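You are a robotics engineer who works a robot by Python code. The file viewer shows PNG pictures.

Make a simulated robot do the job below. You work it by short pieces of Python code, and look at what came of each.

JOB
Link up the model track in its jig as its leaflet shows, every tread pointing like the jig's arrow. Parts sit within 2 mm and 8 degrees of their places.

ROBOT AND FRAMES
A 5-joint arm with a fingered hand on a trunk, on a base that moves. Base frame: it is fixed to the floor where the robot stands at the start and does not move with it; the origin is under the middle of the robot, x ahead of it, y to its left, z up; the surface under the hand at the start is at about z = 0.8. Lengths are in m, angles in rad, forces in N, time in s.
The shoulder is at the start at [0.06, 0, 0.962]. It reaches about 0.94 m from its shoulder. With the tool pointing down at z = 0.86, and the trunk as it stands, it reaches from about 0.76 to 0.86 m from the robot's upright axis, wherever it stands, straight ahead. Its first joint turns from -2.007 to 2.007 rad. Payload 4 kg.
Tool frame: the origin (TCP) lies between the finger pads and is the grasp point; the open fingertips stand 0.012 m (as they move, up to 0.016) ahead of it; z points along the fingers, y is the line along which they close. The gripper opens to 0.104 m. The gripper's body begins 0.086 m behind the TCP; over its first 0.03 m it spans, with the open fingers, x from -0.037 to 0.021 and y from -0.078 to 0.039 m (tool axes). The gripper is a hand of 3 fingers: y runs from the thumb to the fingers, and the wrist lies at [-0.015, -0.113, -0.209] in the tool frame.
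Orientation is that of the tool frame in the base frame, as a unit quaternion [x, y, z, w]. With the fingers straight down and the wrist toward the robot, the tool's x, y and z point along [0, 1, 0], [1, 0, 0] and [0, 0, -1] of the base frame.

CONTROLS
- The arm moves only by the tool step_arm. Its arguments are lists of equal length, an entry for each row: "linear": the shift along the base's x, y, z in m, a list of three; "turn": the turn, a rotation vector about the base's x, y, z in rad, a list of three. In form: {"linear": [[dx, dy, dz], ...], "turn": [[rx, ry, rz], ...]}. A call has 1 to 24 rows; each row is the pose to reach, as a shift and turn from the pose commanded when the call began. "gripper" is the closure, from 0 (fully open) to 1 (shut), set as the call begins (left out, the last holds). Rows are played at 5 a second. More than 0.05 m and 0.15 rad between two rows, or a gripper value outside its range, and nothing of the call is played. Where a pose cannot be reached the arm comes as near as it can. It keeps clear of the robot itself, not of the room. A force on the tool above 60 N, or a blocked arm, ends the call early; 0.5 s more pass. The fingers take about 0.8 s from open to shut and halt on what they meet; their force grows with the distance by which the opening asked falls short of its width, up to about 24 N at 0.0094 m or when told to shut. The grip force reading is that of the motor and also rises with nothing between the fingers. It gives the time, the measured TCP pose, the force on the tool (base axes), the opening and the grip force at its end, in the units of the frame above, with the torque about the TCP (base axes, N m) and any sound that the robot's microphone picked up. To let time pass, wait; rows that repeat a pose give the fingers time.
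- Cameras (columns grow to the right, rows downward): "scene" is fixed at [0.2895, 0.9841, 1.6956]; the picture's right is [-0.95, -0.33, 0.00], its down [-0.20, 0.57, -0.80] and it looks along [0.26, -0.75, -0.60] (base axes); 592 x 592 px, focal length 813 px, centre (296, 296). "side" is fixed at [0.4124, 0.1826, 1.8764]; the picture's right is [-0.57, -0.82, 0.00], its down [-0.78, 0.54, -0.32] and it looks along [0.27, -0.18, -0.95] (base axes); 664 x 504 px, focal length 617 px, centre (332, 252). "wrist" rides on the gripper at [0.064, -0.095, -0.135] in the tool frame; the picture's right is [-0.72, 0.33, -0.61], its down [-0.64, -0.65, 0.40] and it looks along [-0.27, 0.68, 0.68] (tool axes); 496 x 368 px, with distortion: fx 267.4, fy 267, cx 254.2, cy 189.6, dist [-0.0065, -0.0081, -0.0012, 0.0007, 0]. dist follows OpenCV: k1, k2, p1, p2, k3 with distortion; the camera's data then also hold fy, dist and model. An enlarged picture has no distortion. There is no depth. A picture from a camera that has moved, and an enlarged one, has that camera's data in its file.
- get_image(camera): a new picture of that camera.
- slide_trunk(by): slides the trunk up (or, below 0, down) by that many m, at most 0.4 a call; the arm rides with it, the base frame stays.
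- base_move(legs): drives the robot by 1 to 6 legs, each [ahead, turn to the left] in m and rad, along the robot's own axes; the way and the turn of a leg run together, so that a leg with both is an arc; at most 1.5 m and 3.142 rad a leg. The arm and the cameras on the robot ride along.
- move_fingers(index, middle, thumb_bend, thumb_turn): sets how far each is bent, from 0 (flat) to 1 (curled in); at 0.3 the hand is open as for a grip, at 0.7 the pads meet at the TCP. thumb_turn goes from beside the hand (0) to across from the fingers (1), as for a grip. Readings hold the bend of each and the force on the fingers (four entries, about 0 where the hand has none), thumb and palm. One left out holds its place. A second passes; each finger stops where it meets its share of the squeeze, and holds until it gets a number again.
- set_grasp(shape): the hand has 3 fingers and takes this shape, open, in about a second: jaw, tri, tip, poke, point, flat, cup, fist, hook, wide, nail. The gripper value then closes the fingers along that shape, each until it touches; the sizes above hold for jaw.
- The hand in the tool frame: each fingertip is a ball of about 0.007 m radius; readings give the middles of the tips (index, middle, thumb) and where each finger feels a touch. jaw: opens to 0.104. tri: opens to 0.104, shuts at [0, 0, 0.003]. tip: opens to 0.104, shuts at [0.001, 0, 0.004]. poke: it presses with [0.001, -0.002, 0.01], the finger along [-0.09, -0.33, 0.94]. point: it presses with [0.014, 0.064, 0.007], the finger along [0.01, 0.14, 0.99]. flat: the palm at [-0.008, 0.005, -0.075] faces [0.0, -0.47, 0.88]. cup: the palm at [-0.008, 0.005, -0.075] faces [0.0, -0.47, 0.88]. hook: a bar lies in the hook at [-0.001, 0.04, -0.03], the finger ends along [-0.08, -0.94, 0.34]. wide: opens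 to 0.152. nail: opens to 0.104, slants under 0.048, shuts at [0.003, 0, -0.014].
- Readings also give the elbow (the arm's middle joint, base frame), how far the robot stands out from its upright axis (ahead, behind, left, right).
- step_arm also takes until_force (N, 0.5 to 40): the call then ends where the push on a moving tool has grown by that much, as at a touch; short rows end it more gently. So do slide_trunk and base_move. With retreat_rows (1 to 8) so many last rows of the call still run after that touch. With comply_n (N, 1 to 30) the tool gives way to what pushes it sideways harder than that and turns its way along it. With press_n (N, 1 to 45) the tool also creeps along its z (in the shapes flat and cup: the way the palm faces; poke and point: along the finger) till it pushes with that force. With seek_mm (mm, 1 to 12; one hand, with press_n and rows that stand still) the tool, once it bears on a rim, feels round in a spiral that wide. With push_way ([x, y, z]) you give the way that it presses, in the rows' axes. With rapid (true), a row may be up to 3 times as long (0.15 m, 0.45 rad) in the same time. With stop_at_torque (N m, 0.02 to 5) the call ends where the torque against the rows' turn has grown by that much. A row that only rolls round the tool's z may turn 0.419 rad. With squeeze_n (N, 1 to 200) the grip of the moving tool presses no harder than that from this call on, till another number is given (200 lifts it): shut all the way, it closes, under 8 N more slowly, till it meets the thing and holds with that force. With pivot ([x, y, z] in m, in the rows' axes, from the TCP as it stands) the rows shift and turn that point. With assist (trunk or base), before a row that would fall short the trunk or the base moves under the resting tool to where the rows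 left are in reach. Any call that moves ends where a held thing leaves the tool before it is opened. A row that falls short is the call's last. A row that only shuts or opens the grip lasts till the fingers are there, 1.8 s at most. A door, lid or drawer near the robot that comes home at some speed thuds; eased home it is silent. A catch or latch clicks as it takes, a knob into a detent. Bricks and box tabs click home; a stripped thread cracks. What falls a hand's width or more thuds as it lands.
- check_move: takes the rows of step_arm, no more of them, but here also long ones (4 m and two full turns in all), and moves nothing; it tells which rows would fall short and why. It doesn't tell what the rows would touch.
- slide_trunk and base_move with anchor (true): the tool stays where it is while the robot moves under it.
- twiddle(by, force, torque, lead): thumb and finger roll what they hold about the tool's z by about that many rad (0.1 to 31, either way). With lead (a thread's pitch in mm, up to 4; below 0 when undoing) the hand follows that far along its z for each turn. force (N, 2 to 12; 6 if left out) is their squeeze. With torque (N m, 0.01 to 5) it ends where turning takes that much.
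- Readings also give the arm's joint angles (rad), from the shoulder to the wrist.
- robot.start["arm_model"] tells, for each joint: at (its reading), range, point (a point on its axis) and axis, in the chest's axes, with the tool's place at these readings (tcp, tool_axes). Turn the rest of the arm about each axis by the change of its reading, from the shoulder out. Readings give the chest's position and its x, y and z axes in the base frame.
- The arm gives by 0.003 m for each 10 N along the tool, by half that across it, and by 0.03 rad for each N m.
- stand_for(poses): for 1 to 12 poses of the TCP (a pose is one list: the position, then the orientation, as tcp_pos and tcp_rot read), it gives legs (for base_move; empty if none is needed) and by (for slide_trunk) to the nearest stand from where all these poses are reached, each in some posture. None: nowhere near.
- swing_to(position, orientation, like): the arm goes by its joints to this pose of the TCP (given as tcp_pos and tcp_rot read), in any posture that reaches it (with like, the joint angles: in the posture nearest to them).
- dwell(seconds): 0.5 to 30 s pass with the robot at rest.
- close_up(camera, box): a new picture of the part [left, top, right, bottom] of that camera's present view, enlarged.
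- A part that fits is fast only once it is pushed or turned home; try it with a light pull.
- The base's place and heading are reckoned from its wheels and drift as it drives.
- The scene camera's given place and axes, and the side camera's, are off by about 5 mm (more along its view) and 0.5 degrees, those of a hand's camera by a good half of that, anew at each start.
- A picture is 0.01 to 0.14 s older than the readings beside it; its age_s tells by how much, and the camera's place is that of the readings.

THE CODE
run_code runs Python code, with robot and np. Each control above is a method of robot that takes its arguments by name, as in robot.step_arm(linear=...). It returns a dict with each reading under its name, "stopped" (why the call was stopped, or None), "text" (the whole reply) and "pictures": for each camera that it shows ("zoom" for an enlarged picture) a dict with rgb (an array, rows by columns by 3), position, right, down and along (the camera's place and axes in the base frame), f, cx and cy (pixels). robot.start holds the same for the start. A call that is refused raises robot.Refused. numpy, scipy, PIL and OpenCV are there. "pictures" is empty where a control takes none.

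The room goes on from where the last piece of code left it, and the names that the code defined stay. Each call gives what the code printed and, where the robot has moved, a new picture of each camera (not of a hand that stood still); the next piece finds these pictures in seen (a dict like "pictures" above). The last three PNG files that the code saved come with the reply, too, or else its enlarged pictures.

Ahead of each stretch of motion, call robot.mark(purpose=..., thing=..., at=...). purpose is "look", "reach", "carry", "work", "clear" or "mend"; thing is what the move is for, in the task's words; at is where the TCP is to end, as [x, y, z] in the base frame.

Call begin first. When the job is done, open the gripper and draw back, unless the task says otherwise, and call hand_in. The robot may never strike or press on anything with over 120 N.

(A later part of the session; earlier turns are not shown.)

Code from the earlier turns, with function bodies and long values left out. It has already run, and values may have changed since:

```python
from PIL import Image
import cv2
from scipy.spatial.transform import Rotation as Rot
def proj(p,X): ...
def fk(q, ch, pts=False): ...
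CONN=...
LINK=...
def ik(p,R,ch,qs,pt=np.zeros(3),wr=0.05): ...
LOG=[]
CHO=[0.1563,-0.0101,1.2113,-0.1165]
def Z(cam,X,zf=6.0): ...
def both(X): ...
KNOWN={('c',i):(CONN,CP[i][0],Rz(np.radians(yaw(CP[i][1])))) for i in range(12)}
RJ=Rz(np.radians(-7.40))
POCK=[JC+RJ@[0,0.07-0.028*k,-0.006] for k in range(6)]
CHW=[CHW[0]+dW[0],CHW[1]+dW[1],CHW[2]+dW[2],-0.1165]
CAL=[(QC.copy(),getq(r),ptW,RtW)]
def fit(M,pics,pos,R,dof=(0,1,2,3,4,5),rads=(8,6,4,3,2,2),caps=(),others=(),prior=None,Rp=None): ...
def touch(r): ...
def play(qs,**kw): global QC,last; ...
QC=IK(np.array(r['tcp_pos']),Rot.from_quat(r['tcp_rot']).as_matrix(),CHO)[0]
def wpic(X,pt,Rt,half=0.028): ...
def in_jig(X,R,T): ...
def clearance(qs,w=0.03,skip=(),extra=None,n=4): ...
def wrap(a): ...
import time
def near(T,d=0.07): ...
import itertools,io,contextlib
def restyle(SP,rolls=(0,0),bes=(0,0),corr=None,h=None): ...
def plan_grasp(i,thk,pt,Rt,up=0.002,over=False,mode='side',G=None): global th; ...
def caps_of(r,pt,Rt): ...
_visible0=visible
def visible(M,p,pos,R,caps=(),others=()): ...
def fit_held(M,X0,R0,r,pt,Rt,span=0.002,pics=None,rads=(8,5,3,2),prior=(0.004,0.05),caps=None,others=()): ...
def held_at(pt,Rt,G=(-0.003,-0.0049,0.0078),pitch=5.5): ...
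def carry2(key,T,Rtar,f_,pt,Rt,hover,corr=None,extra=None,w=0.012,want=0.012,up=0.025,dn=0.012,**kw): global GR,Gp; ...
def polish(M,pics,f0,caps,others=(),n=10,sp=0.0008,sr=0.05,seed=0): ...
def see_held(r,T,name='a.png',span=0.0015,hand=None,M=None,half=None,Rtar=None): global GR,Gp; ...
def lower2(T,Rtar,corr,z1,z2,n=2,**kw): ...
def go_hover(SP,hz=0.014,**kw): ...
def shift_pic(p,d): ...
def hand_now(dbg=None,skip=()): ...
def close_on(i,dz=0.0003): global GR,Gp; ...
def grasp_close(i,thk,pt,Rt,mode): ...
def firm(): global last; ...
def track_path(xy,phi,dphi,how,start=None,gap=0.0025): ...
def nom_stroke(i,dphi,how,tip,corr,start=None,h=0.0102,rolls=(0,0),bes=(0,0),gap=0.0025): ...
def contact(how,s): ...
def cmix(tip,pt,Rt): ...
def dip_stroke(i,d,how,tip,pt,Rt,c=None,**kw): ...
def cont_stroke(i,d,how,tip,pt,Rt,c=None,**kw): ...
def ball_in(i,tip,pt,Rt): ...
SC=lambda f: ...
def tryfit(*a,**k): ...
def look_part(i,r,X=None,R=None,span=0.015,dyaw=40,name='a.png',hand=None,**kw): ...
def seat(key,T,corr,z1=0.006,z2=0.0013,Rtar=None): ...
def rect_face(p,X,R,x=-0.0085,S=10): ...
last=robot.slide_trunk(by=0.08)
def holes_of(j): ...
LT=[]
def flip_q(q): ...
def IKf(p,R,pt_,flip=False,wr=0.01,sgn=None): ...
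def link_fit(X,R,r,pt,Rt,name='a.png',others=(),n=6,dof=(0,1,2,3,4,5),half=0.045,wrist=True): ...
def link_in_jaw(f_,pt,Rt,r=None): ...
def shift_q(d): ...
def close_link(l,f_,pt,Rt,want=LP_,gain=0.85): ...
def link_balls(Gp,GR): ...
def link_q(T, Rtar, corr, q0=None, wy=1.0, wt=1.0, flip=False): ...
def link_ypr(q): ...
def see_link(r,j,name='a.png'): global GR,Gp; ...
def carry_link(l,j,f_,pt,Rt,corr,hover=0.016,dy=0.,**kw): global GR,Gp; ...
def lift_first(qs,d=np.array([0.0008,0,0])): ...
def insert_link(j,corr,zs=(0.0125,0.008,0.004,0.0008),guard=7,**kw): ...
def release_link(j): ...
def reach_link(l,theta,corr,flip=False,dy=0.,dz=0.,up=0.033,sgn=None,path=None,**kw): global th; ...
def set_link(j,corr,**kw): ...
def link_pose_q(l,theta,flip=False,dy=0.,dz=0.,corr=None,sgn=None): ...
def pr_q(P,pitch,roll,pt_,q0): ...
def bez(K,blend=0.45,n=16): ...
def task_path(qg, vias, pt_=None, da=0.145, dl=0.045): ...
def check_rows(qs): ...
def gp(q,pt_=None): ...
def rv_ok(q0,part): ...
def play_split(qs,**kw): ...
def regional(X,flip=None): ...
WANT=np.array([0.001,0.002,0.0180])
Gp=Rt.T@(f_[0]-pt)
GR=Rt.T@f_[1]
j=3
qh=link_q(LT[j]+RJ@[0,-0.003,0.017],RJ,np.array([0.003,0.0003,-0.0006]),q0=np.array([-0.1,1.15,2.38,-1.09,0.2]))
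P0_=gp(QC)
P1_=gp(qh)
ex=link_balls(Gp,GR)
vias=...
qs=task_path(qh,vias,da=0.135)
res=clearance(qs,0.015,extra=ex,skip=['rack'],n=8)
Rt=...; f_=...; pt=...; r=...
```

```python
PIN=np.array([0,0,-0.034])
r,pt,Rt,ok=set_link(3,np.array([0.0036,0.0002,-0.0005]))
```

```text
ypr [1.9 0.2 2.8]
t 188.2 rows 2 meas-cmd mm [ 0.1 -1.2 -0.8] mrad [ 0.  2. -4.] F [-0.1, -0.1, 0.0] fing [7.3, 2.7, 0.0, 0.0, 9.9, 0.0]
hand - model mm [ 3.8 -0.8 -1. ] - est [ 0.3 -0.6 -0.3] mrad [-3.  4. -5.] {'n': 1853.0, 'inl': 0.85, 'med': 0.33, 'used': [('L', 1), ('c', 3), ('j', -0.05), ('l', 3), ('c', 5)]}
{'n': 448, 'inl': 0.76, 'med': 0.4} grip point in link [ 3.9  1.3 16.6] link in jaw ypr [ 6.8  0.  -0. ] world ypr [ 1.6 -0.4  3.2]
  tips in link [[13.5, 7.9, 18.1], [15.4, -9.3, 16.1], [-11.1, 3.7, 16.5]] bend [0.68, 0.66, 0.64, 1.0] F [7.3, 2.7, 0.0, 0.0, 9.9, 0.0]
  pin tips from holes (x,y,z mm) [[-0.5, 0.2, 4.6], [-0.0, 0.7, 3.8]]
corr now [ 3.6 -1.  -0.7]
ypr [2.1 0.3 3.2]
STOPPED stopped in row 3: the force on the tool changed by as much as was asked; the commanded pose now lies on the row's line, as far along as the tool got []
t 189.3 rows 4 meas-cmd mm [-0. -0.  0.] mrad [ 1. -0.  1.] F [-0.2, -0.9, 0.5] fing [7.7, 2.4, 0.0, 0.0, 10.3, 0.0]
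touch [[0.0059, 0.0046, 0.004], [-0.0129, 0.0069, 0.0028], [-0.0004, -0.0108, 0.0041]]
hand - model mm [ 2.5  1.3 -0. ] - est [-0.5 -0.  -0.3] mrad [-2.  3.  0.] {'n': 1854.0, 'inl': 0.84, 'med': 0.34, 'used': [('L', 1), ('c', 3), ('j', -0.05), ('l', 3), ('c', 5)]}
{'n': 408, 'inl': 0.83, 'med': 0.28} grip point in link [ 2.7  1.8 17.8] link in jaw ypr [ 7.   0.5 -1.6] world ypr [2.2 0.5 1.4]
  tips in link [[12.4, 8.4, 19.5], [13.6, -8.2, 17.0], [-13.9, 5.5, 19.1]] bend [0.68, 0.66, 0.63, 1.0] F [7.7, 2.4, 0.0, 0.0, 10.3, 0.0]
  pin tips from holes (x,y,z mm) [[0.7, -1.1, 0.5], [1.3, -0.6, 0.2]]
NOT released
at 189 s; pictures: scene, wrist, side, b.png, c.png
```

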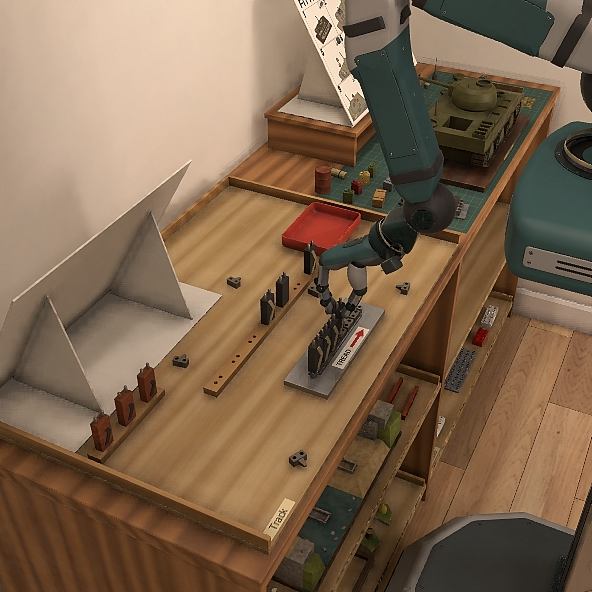

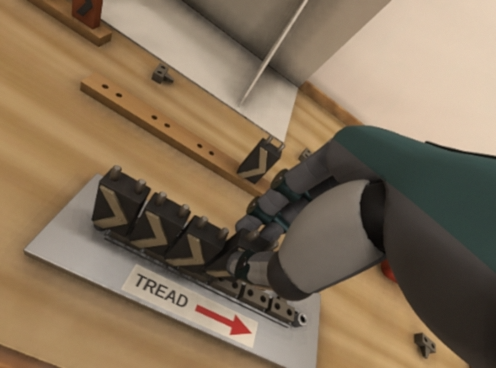

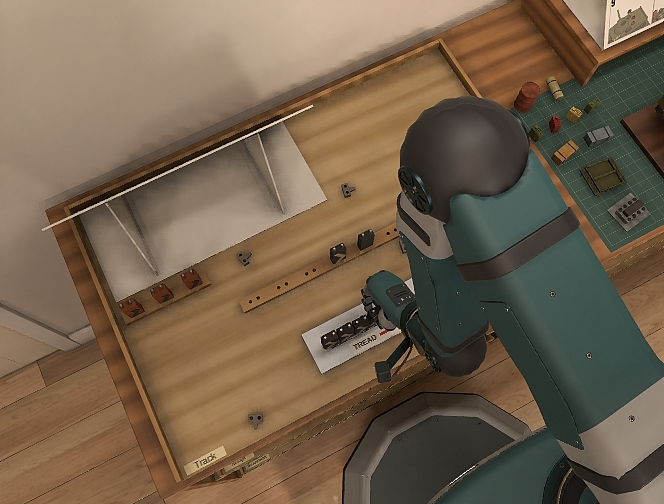

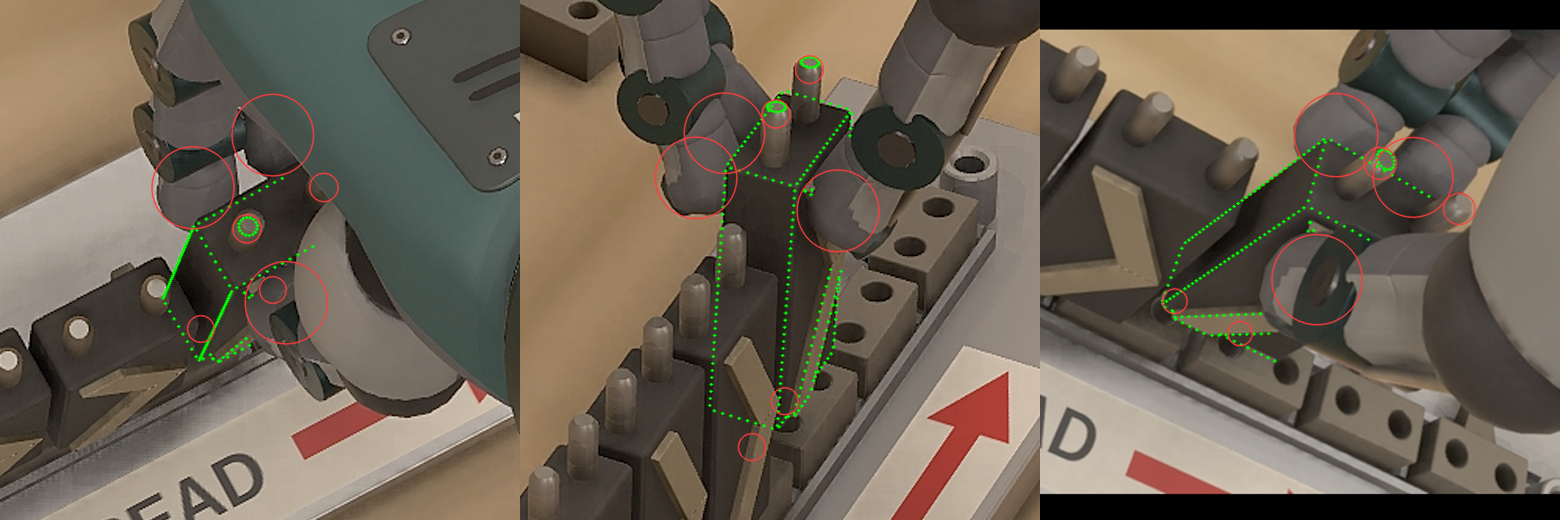

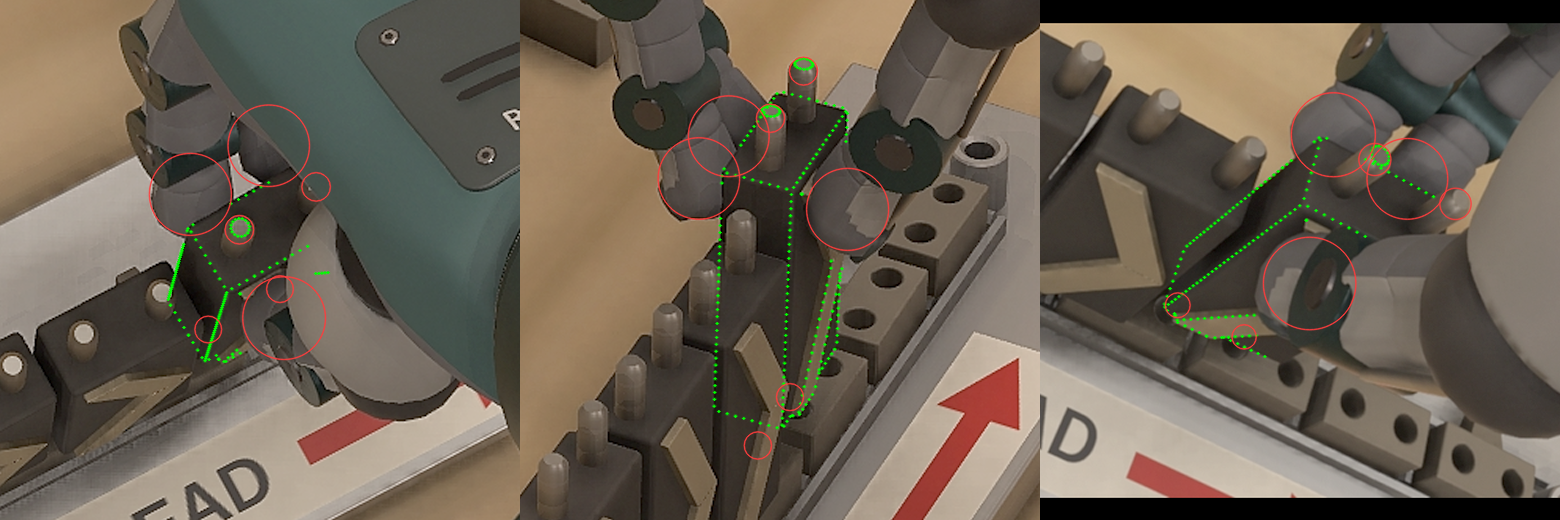

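```python
def resync(dz=0.0004):
    # after a force stop on a vertical line: the commanded pose lies on that line
    global QC
    ql=LOG[-1][0];p,R=fk(ql,CHO);p=p+[0,0,last['tcp_pos'][2]-p[2]+dz];q,e,er=ik(p,R,CHO,ql,np.zeros(3),0.05);print('resync',((fk(q,CHO)[0]-fk(QC,CHO)[0])*1000).round(1));QC=q
CAL.pop();resync()
def see_link(r,j,name='a.png',n=10):
    global Gp,GR
    pt,Rt=hand_now();f_=link_fit(pt+Rt@Gp,Rt@GR,r,pt,Rt,name=name,others=near(LT[j],0.07),n=n)
    if f_[2]['inl']<0.8: f_=link_fit(f_[0]+RJ@[0.0008,0.0008,-0.001],f_[1],r,pt,Rt,name=name,others=near(LT[j],0.07),n=n)
    link_in_jaw(f_,pt,Rt,r);Gp=Rt.T@(f_[0]-pt);GR=Rt.T@f_[1]
    H=holes_of(j);P_=np.array([f_[0]+f_[1]@[0,s*0.0075,-0.037] for s in (1,-1)]);D=(P_-H)@RJ*1000;print('  pin tips from holes (x,y,z mm)',D.round(1).tolist());return pt,Rt,f_,D
pt,Rt,f_,D=see_link(r,3,n=20)
for k in (2,3):
    X=KNOWN[('p',k)][1];f2=fit(CONN,both(X)+[wpic(X,pt,Rt)],X,KNOWN[('p',k)][2],(0,1,5),(3,2,2),caps=caps_of(r,pt,Rt),others=[v for kk,v in KNOWN.items() if kk!=('p',k) and kk[0] in 'pL']+[(LINK,f_[0],f_[1])]);print(k,f2[2],end=' ');in_jig(f2[0],f2[1],POCK[k])
```

```text
resync [-1.3  1.2  0.4]
hand - model mm [ 3.7  0.1 -0.4] - est [-0.5 -0.  -0.3] mrad [-3. -3. -1.] {'n': 1847.0, 'inl': 0.85, 'med': 0.33, 'used': [('L', 1), ('c', 3), ('j', -0.05), ('l', 3), ('c', 5)]}
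{'n': 404, 'inl': 0.84, 'med': 0.32} grip point in link [ 2.5  1.8 17.9] link in jaw ypr [ 7.4  0.8 -1.5] world ypr [2.6 0.8 1.5]
  tips in link [[12.2, 8.3, 19.6], [13.3, -8.3, 17.2], [-14.1, 5.6, 19.2]] bend [0.68, 0.66, 0.63, 1.0] F [7.7, 2.4, 0.0, 0.0, 10.3, 0.0]
  pin tips from holes (x,y,z mm) [[0.6, -1.0, 0.4], [1.3, -0.5, 0.1]]
2 {'n': 185, 'inl': 0.71, 'med': 0.51} off target (jig axes) mm [ 0.17 -0.39 -0.05] ypr [-0.7  0.   0. ]
3 {'n': 194, 'inl': 0.62, 'med': 0.48} off target (jig axes) mm [-0.17 -0.31 -0.07] ypr [-1.  -0.3  0. ]
at 189 s; pictures: a.png
```

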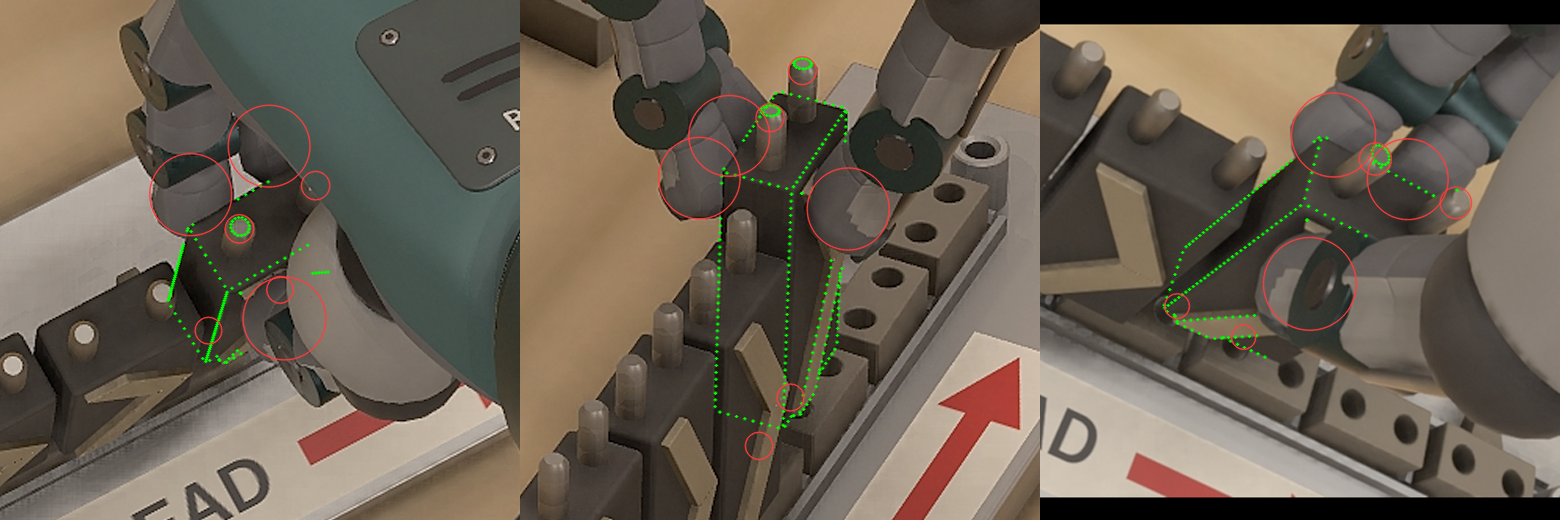

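```python
def set_link(j,corr,purpose='carry',**kw):
    robot.mark(purpose=purpose,thing='link',at=(LT[j]+[0,0,0.02]).tolist())
    q1=link_q(LT[j]+[0,0,0.0135],RJ,corr,q0=QC,**kw);print('ypr',link_ypr(q1));G0=(Gp.copy(),GR.copy());r=play([(QC+q1)/2,q1]);pt,Rt,f_,D=see_link(r,j,name='b.png')
    jump=np.linalg.norm((Gp+GR@PIN)-(G0[0]+G0[1]@PIN));print('in-hand change',round(jump*1000,1))
    if f_[2]['inl']<0.78 or np.abs(D[:,:2]).max()>2.2 or jump>0.0012: print('check first');return r,pt,Rt,False
    return finish_link(j,pt,Rt,corr,**kw)
def finish_link(j,pt,Rt,corr,**kw):
    tip=Gp+GR@PIN;p,R=fk(QC,CHW);c2=(pt+Rt@tip)-(p+R@tip);c2=c2*0.7+corr*0.3;print('corr now',(c2*1000).round(1))
    r=insert_link(j,c2,zs=(0.012,0.008,0.004,0.0008),**kw)
    if r['stopped']: resync()
    pt,Rt,f_,D=see_link(r,j,name='c.png')
    if D[:,2].max()<-7.5: return (*release_link(j),True)
    print('NOT released');return r,pt,Rt,False
r,pt,Rt,ok=set_link(3,np.array([0.0038,0.0,-0.0005]),purpose='mend',wy=1.4)
```

```text
ypr [1.  0.3 2.9]
t 190.2 rows 2 meas-cmd mm [1.8 0.3 0.2] mrad [ 1.  1. -2.] F [0.3, -0.2, -0.1] fing [7.2, 2.2, 0.0, 0.1, 9.6, 0.0]
hand - model mm [ 3.6  0.4 -0.6] - est [-0.5 -0.6 -0.7] mrad [-2.  4. -2.] {'n': 1835.0, 'inl': 0.85, 'med': 0.34, 'used': [('L', 1), ('c', 3), ('j', -0.05), ('l', 3), ('c', 5)]}
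{'n': 404, 'inl': 0.77, 'med': 0.34} grip point in link [ 2.7  1.8 18.1] link in jaw ypr [ 7.  -1.4 -1.9] world ypr [ 0.4 -1.6  2.4]
  tips in link [[12.4, 8.3, 19.5], [13.6, -8.3, 16.9], [-12.7, 5.6, 19.2]] bend [0.69, 0.66, 0.64, 1.0] F [7.2, 2.2, 0.0, 0.1, 9.6, 0.0]
  pin tips from holes (x,y,z mm) [[1.3, -0.2, 2.5], [1.4, 0.3, 1.9]]
in-hand change 1.8
check first
at 190 s; pictures: scene, wrist, side, b.png
```

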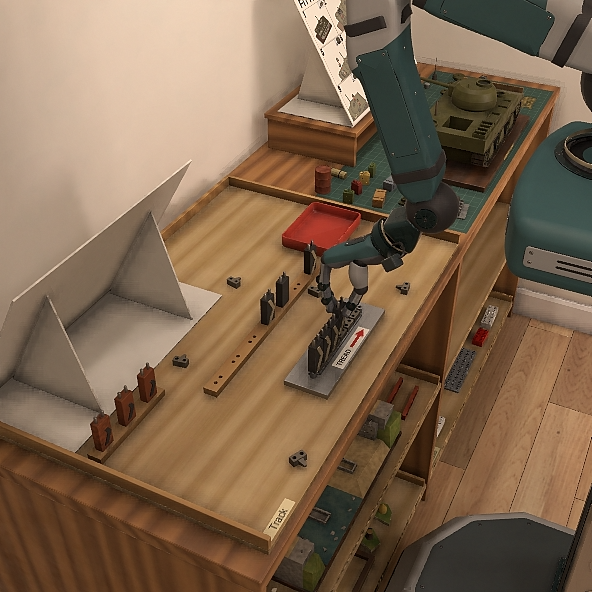

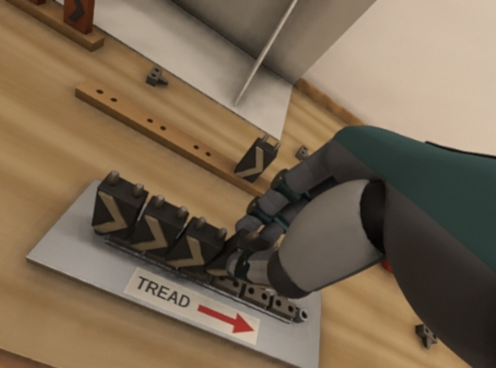

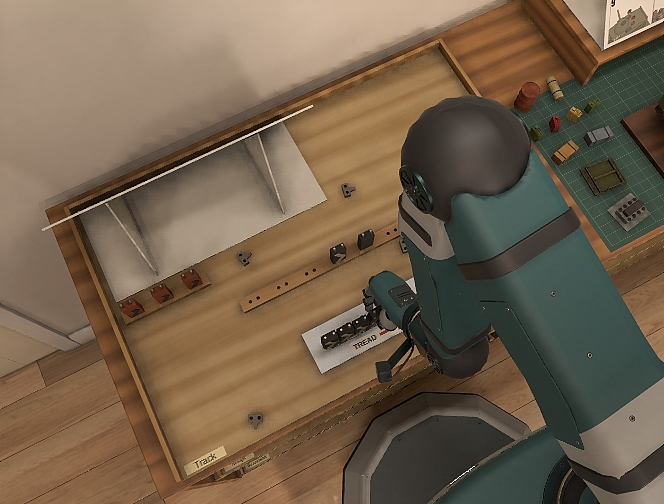

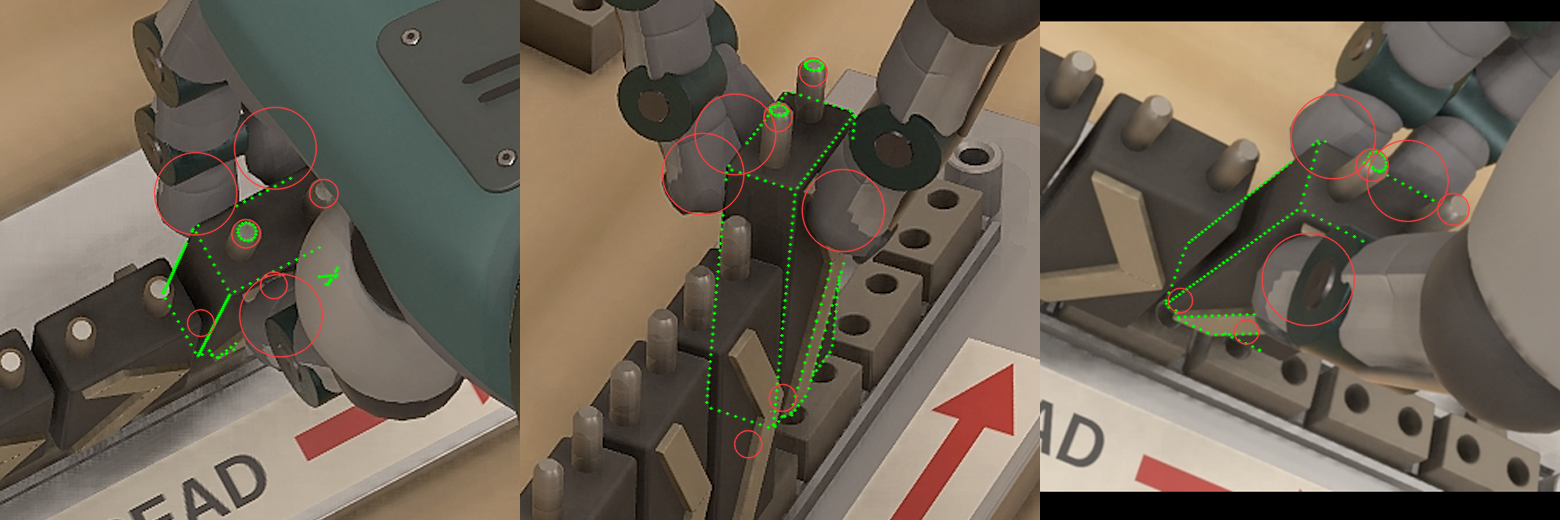

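```python
def ov2(p,M,pos,R,X,half,size,caps,others,pts=()):
    u,v=proj(p,X)[0];hp=half*p['f']/((X-p['position'])@p['along']);k=size/(2*hp);A=np.array([[k,0,size/2-k*u],[0,k,size/2-k*v]]);im=cv2.warpAffine(p['rgb'],A,(size,size),flags=cv2.INTER_CUBIC)
    im=np.clip(255*(im/255.)**0.55,0,255).astype(np.uint8);vv=visible(M,p,pos,R,caps,others)
    for q in proj(p,M['P'][vv]@R.T+pos)@A[:,:2].T+A[:,2]: cv2.circle(im,(int(q[0]*8),int(q[1]*8)),10,(0,255,0),-1,cv2.LINE_AA,3)
    for P_ in pts:
        q=proj(p,P_)[0]@A[:,:2].T+A[:,2];cv2.circle(im,(int(q[0]*8),int(q[1]*8)),10,(255,0,0),-1,cv2.LINE_AA,3)
    return im
Xb=f_[0]+[0,0,-0.018];caps=caps_of(r,pt,Rt);oth=near(LT[3],0.07);H=holes_of(3);ring=[h+0.003*np.array([np.cos(a),np.sin(a),0]) for h in H for a in np.arange(16)*np.pi/8]
Image.fromarray(np.hstack([ov2(p,LINK,f_[0],f_[1],Xb,0.026,760,caps,oth,ring) for p in (Z('scene',Xb),wpic(Xb,pt,Rt,half=0.022))])).save('a.png')
print(len(LINK['P']),LINK['solids'][0].keys())
```

```text
358 dict_keys(['v', 'N', 'd', 'E'])
at 190 s; pictures: a.png
```

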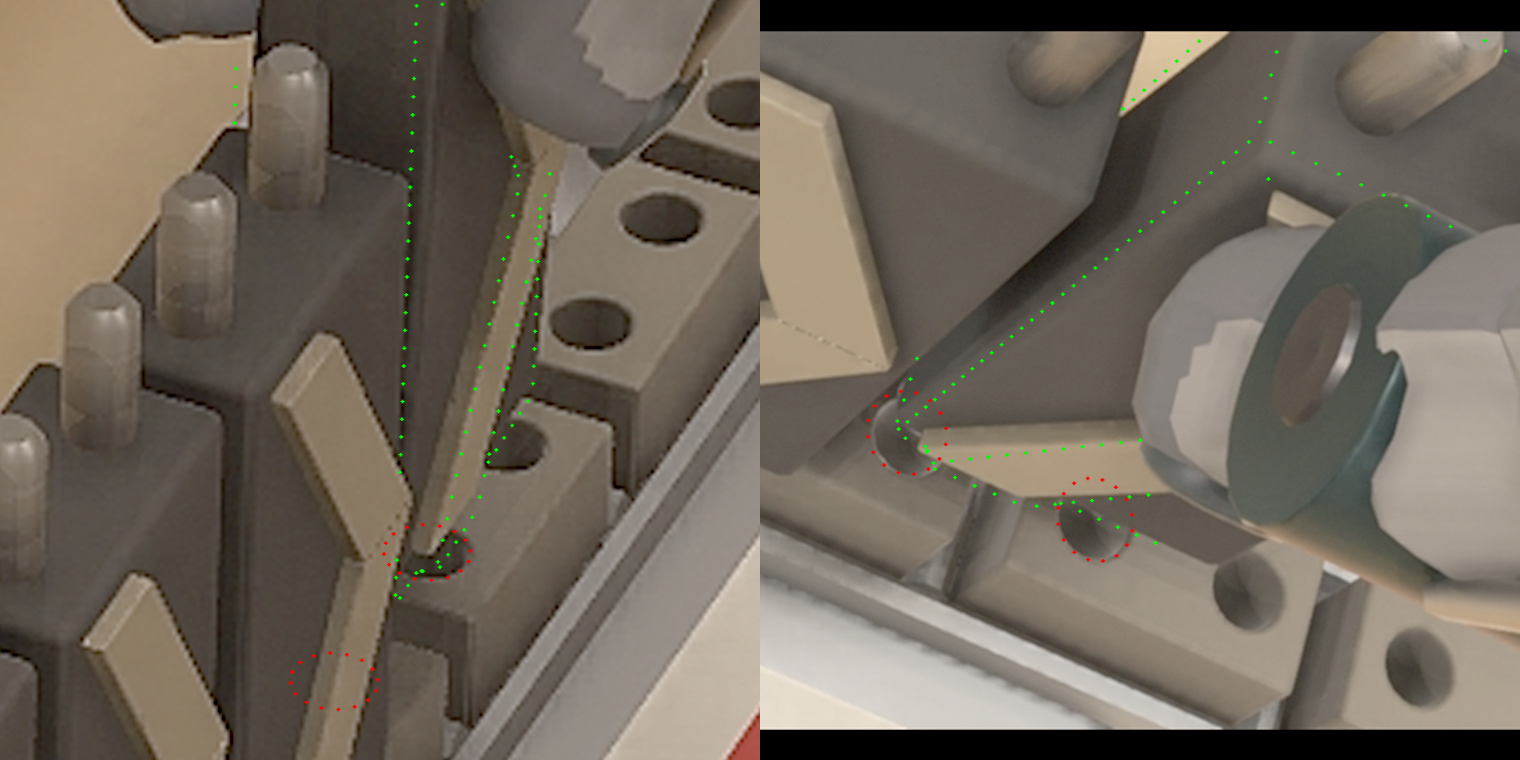

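```python
def build_link(xf=-0.0085,rb=0.0011,rp=0.00245,hx=0.0065,hy=0.013,hz=0.026,step=0.0015):
    P,T,N1,N2,S_=[],[],[],[],[]
    def add(a,b,n1,n2,sil,st=step):
        a,b=np.array(a,float),np.array(b,float);L=np.linalg.norm(b-a);n=max(1,int(L/st))
        for t in (np.arange(n)+0.5)/n: P.append(a+(b-a)*t);T.append((b-a)/L);N1.append(np.array(n1,float)/np.linalg.norm(n1));N2.append(np.array(n2,float)/np.linalg.norm(n2));S_.append(sil)
    h=np.array([hx,hy,hz]);E=np.eye(3)
    for k in range(3):
        i,j=(k+1)%3,(k+2)%3
        for si,sj in itertools.product((1,-1),(1,-1)):
            nv=lambda a:si*np.cos(np.radians(a))*E[i]+sj*np.sin(np.radians(a))*E[j];c=si*(h[i]-rb)*E[i]+sj*(h[j]-rb)*E[j];d=(h[k]-rb)*E[k]
            for a0,a1 in ((0,22.5),(22.5,45),(45,67.5),(67.5,90)): o=c+rb*nv((a0+a1)/2);add(o-d,o+d,nv(a0),nv(a1),True)
    poly=np.array([(10.9,24),(2.9,24),(-10.9,0),(2.9,-24),(10.9,-24),(-2.9,0)])/1000
    for a,b in zip(poly,np.roll(poly,-1,0)):
        t=(b-a)/np.linalg.norm(b-a);n=np.array([0,t[1],-t[0]])
        add([xf,*a],[xf,*b],[-1,0,0],n,False,0.001);add([-hx,*a],[-hx,*b],n,n,False,0.001)
    for sy,sz in itertools.product((1,-1),(1,-1)):
        for a in np.arange(12)*np.pi/6:
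            nv=lambda a:np.array([np.cos(a),np.sin(a),0]);o=np.array([0,sy*0.0075,0])+rp*nv(a);add(o+[0,0,sz*0.027],o+[0,0,sz*0.0355],nv(a-np.pi/12),nv(a+np.pi/12),True,0.0008)
            if sz>0:
                o=np.array([0,sy*0.0075,0.037]);add(o+0.0016*nv(a-np.pi/12),o+0.0016*nv(a+np.pi/12),[0,0,1],[0,0,1],False,0.0008)
    M=dict(LINK,P=np.array(P),T=np.array(T),N1=np.array(N1),N2=np.array(N2),SIL=np.array(S_))
    b=dict(LINK['solids'][0]);b['d']=b['d']-0.0005;M['solids']=[b]+LINK['solids'][1:];return M
LINK2=build_link();print(len(LINK2['P']))
def visible(M,p,pos,R,caps=(),others=()):
    caps=[c for c in caps if np.linalg.norm(c[0]-p['position'])>0.02]
    if 'SIL' not in M: return _visible0(M,p,pos,R,caps,others)
    D=R.T@(p['position']-pos)-M['P'];D/=np.linalg.norm(D,axis=1)[:,None];a,b=(M['N1']*D).sum(1),(M['N2']*D).sum(1)
    v=np.where(M['SIL'],a*b<0,(a>0.12)|(b>0.12));ix=np.where(v)[0];sub=dict(P=M['P'][ix],N1=D[ix],N2=D[ix],solids=M['solids']);v[ix]=_visible0(sub,p,pos,R,caps,others);return v
def link_fit(X,R,r,pt,Rt,name='a.png',others=(),n=6,dof=(0,1,2,3,4,5),half=0.045,wrist=True):
    caps=caps_of(r,pt,Rt);pics=both(X)+([wpic(X,pt,Rt,half=0.042)] if wrist else []);best=None;others=[(LINK2 if o[0] is LINK else o[0],o[1],o[2]) for o in others]
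    for o,rads in [(np.zeros(3),(8,5,3,2)),(np.zeros(3),(4,3,2))]+[(s*0.0015*RJ[:,j],(5,3,2)) for j in range(3) for s in (1,-1)]:
        f_=tryfit(LINK2,pics,X+o,R,dof,rads,caps=caps,others=others,prior=(0.005,0.1))
        if best is None or SC(f_)>SC(best): best=f_
    g=np.random.default_rng(0)
    for k in range(n):
        f2=tryfit(LINK2,pics,best[0]+g.normal(size=3)*0.0006,Rot.from_rotvec(g.normal(size=3)*[0.025,0.025,0.05]).as_matrix()@best[1],dof,(5,3,2,2),caps=caps,others=others,prior=(0.005,0.2))
        if SC(f2)>SC(best): best=f2
    if name: Image.fromarray(np.hstack([ov2(p,LINK2,best[0],best[1],best[0],half,520,caps,others) for p in pics])).save(name)
    return best
t0=time.time()
for key in (('l',3),('L',1)):
    f2=link_fit(*KNOWN[key][1:],r,pt,Rt,name='c.png',others=[v for k,v in KNOWN.items() if k!=key and np.linalg.norm(v[1]-KNOWN[key][1])<0.08],n=3);print(key,f2[2],end=' ');in_jig(f2[0],f2[1],KNOWN[key][1])
pt,Rt,f_,D=see_link(r,3,n=12,name='b.png');print(time.time()-t0)
Xb=f_[0]+[0,0,-0.018]
Image.fromarray(np.hstack([ov2(p,LINK2,f_[0],f_[1],Xb,0.026,760,caps,oth,ring) for p in (Z('scene',Xb),wpic(Xb,pt,Rt,half=0.022))])).save('a.png')
```

```text
1632
('l', 3) {'n': 1070, 'inl': 0.75, 'med': 0.31} off target (jig axes) mm [ 0.06  0.01 -0.09] ypr [-0.4 -0.  -0. ]
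('L', 1) {'n': 980, 'inl': 0.74, 'med': 0.37} off target (jig axes) mm [-0.13  0.01  0.02] ypr [0.8 0.  0. ]
hand - model mm [ 3.6  0.4 -0.6] - est [-0.4 -0.5 -0.5] mrad [-2.  4. -2.] {'n': 1829.0, 'inl': 0.85, 'med': 0.33, 'used': [('L', 1), ('c', 3), ('j', -0.05), ('l', 3), ('c', 5)]}
{'n': 372, 'inl': 0.78, 'med': 0.32} grip point in link [ 2.5  1.9 19.6] link in jaw ypr [ 7.8 -1.5 -1.3] world ypr [ 1.1 -1.8  3. ]
  tips in link [[12.3, 8.3, 20.9], [13.2, -8.3, 18.5], [-12.8, 5.9, 20.7]] bend [0.69, 0.66, 0.64, 1.0] F [7.2, 2.2, 0.0, 0.1, 9.6, 0.0]
  pin tips from holes (x,y,z mm) [[1.6, 0.4, 1.1], [2.0, 0.9, 0.3]]
39.63568139076233
at 190 s; pictures: c.png, b.png, a.png
```

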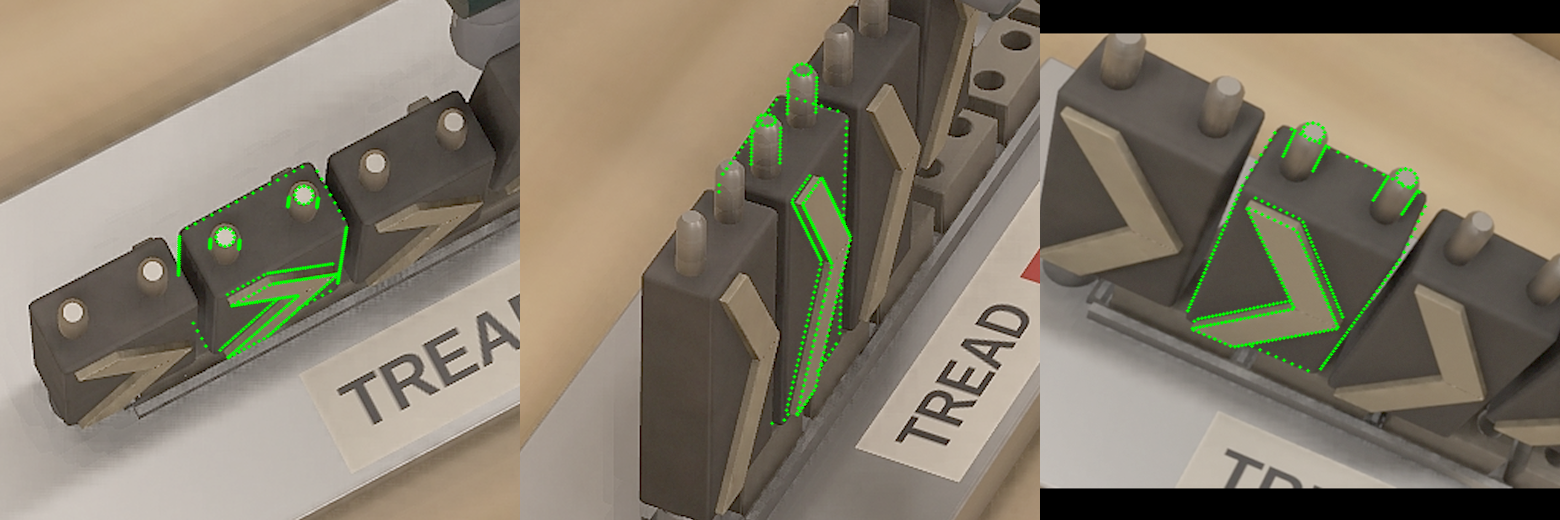

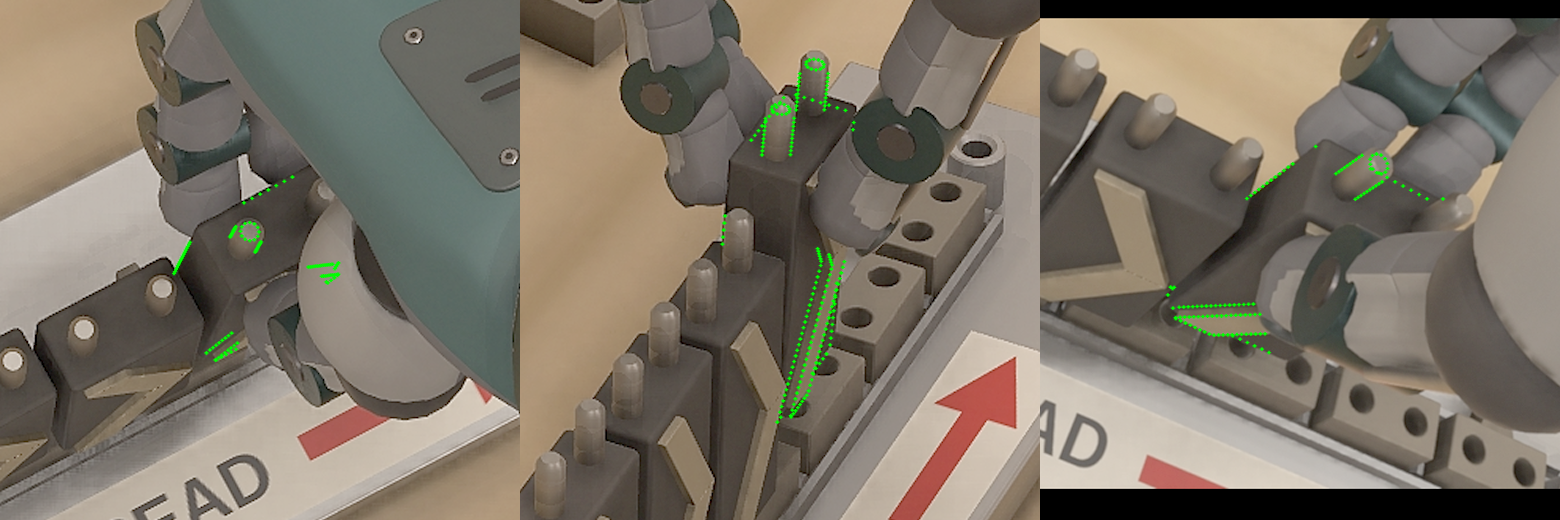

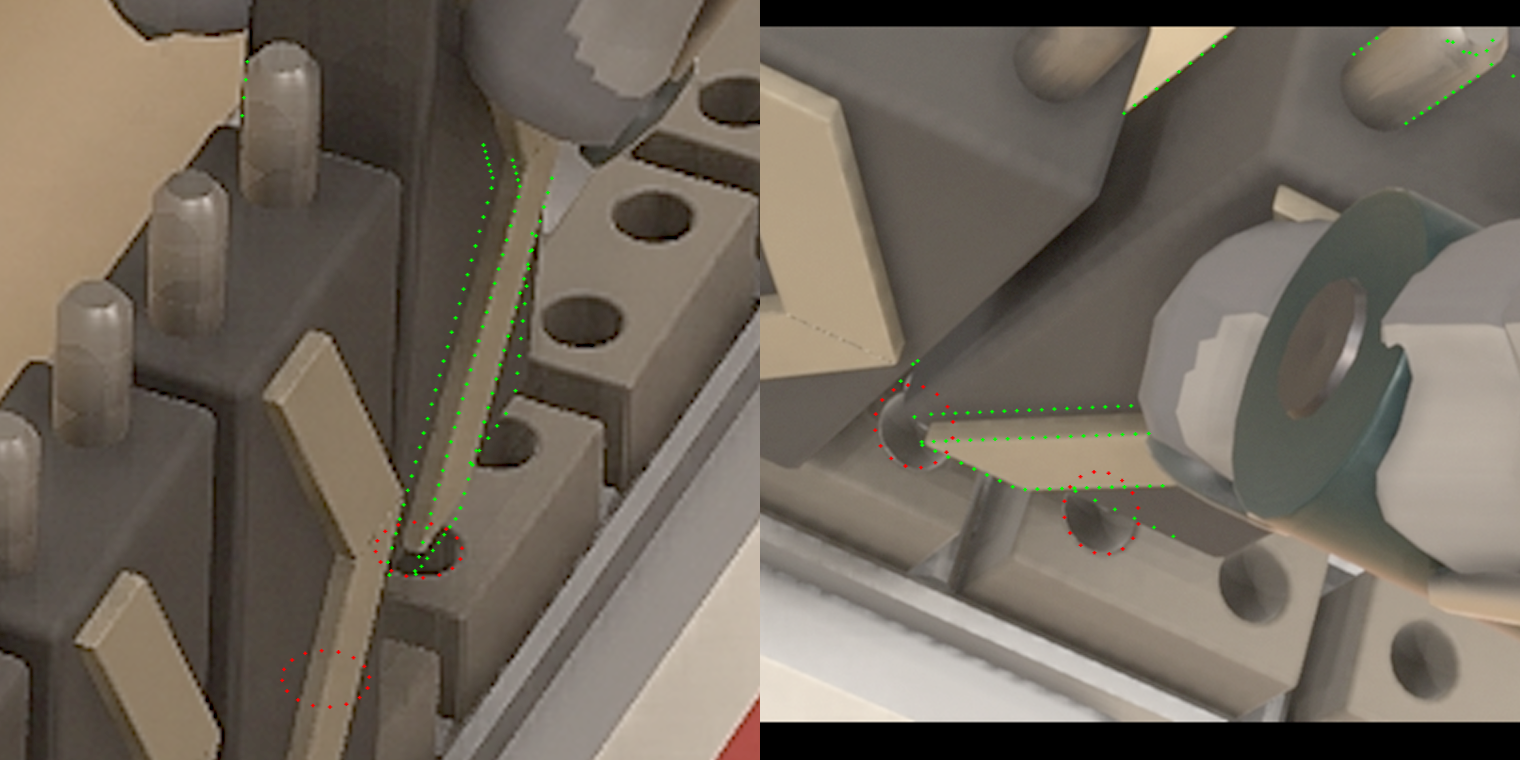

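```python
caps=caps_of(r,pt,Rt);DS=[]
for key in (('l',3),('L',1),('L',0)):
    X,R=KNOWN[key][1:];oth_=[v for k,v in KNOWN.items() if k!=key and np.linalg.norm(v[1]-X)<0.06];DS.append((both(X)+[wpic(X,pt,Rt,half=0.042)],X,R,oth_))
def score_model(**kw):
    M=build_link(**kw);o=[fit(M,pics,X,R,rads=(3,2),caps=caps,others=oth_) for pics,X,R,oth_ in DS];return [(f[2]['inl'],f[2]['med']) for f in o],o
for kw in [dict(),dict(xf=-0.008),dict(xf=-0.0077),dict(xf=-0.0085,hx=0.007),dict(xf=-0.0075,hx=0.006),dict(xf=-0.008,rp=0.0025),dict(xf=-0.008,rp=0.00235),dict(xf=-0.008,rb=0.0006),dict(xf=-0.008,rb=0.0016)]:
    s,o=score_model(**kw);print(kw,s,[((f[0]-d[1])@RJ*1000).round(2).tolist() for f,d in zip(o,DS)])
M=build_link(xf=-0.008);s,o=score_model(xf=-0.008)
Image.fromarray(np.hstack([ov2(p,M,o[1][0],o[1][1],o[1][0]+[0,0,0.008],0.035,760,caps,DS[1][3]) for p in DS[1][0][1:]])).save('a.png')
```

```text
{} [(0.74, 0.32), (0.72, 0.4), (0.74, 0.37)] [[0.06, 0.01, -0.08], [-0.14, 0.03, 0.03], [-0.02, 0.01, -0.02]]
{'xf': -0.008} [(0.88, 0.33), (0.84, 0.39), (0.87, 0.38)] [[-0.39, 0.12, 0.03], [-0.54, 0.06, 0.09], [-0.41, 0.01, 0.02]]
{'xf': -0.0077} [(0.83, 0.39), (0.72, 0.42), (0.76, 0.45)] [[-0.47, 0.15, 0.04], [-0.63, 0.03, 0.4], [-0.43, 0.01, 0.01]]
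{'xf': -0.0085, 'hx': 0.007} [(0.92, 0.25), (0.94, 0.24), (0.92, 0.31)] [[0.08, 0.0, -0.08], [-0.1, 0.03, -0.06], [0.01, -0.02, -0.08]]
{'xf': -0.0075, 'hx': 0.006} [(0.72, 0.45), (0.79, 0.41), (0.71, 0.43)] [[0.26, 0.06, 0.05], [0.24, -0.01, 0.09], [0.32, 0.05, 0.04]]
{'xf': -0.008, 'rp': 0.0025} [(0.89, 0.33), (0.85, 0.38), (0.89, 0.35)] [[-0.39, 0.12, 0.03], [-0.54, 0.06, 0.08], [-0.41, 0.01, 0.01]]
{'xf': -0.008, 'rp': 0.00235} [(0.88, 0.36), (0.81, 0.4), (0.84, 0.38)] [[-0.4, 0.12, 0.04], [-0.57, 0.07, 0.17], [-0.43, 0.01, 0.04]]
{'xf': -0.008, 'rb': 0.0006} [(0.83, 0.35), (0.8, 0.4), (0.75, 0.42)] [[-0.35, 0.09, 0.08], [-0.53, 0.14, 0.08], [-0.42, 0.05, 0.05]]
{'xf': -0.008, 'rb': 0.0016} [(0.82, 0.35), (0.81, 0.37), (0.83, 0.39)] [[-0.42, 0.1, 0.0], [-0.59, 0.03, 0.17], [-0.47, 0.01, 0.07]]
at 190 s; pictures: a.png
```

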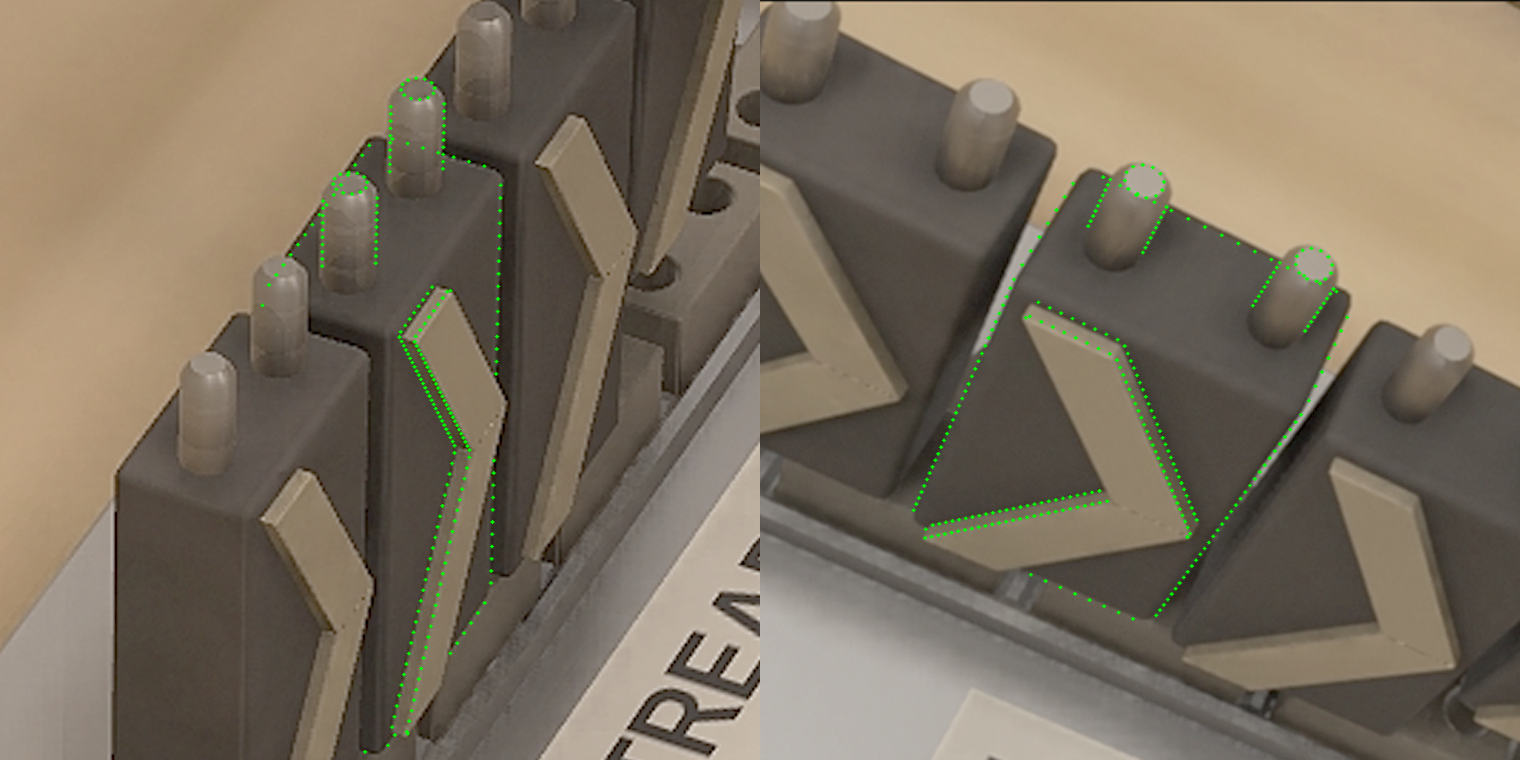

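```python
for kw in [dict(hx=0.007,rp=0.0025,rb=0.0011),dict(hx=0.007,rp=0.0025,rb=0.0016),dict(hx=0.007,rp=0.0025,rb=0.002)]: print(kw,score_model(**kw)[0])
LINK2=build_link(hx=0.007,rp=0.0025,rb=0.0014)
Gp=Gp+Rt.T@[0,0,0.0015]
pt,Rt,f_,D=see_link(r,3,n=10,name='b.png')
Xb=f_[0]+[0,0,-0.018]
Image.fromarray(np.hstack([ov2(p,LINK2,f_[0],f_[1],Xb,0.026,760,caps,oth,ring) for p in (Z('scene',Xb),wpic(Xb,pt,Rt,half=0.022))])).save('a.png')
```

```text
{'hx': 0.007, 'rp': 0.0025, 'rb': 0.0011} [(0.92, 0.25), (0.94, 0.23), (0.92, 0.28)]
{'hx': 0.007, 'rp': 0.0025, 'rb': 0.0016} [(0.94, 0.2), (0.94, 0.24), (0.96, 0.2)]
{'hx': 0.007, 'rp': 0.0025, 'rb': 0.002} [(0.86, 0.26), (0.91, 0.26), (0.9, 0.27)]
hand - model mm [ 3.6  0.4 -0.6] - est [-0.3 -0.4 -0.4] mrad [-2.  4. -2.] {'n': 1835.0, 'inl': 0.85, 'med': 0.33, 'used': [('L', 1), ('c', 3), ('j', -0.05), ('l', 3), ('c', 5)]}
{'n': 393, 'inl': 0.89, 'med': 0.24} grip point in link [ 2.6  1.8 17.8] link in jaw ypr [ 8.1 -1.4 -2. ] world ypr [ 1.5 -1.7  2.2]
  tips in link [[12.5, 8.1, 19.2], [13.3, -8.4, 16.6], [-12.7, 5.9, 19.0]] bend [0.69, 0.66, 0.64, 1.0] F [7.2, 2.2, 0.0, 0.1, 9.6, 0.0]
  pin tips from holes (x,y,z mm) [[1.3, -0.4, 2.8], [1.7, 0.1, 2.2]]
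at 190 s; pictures: b.png, a.png
```

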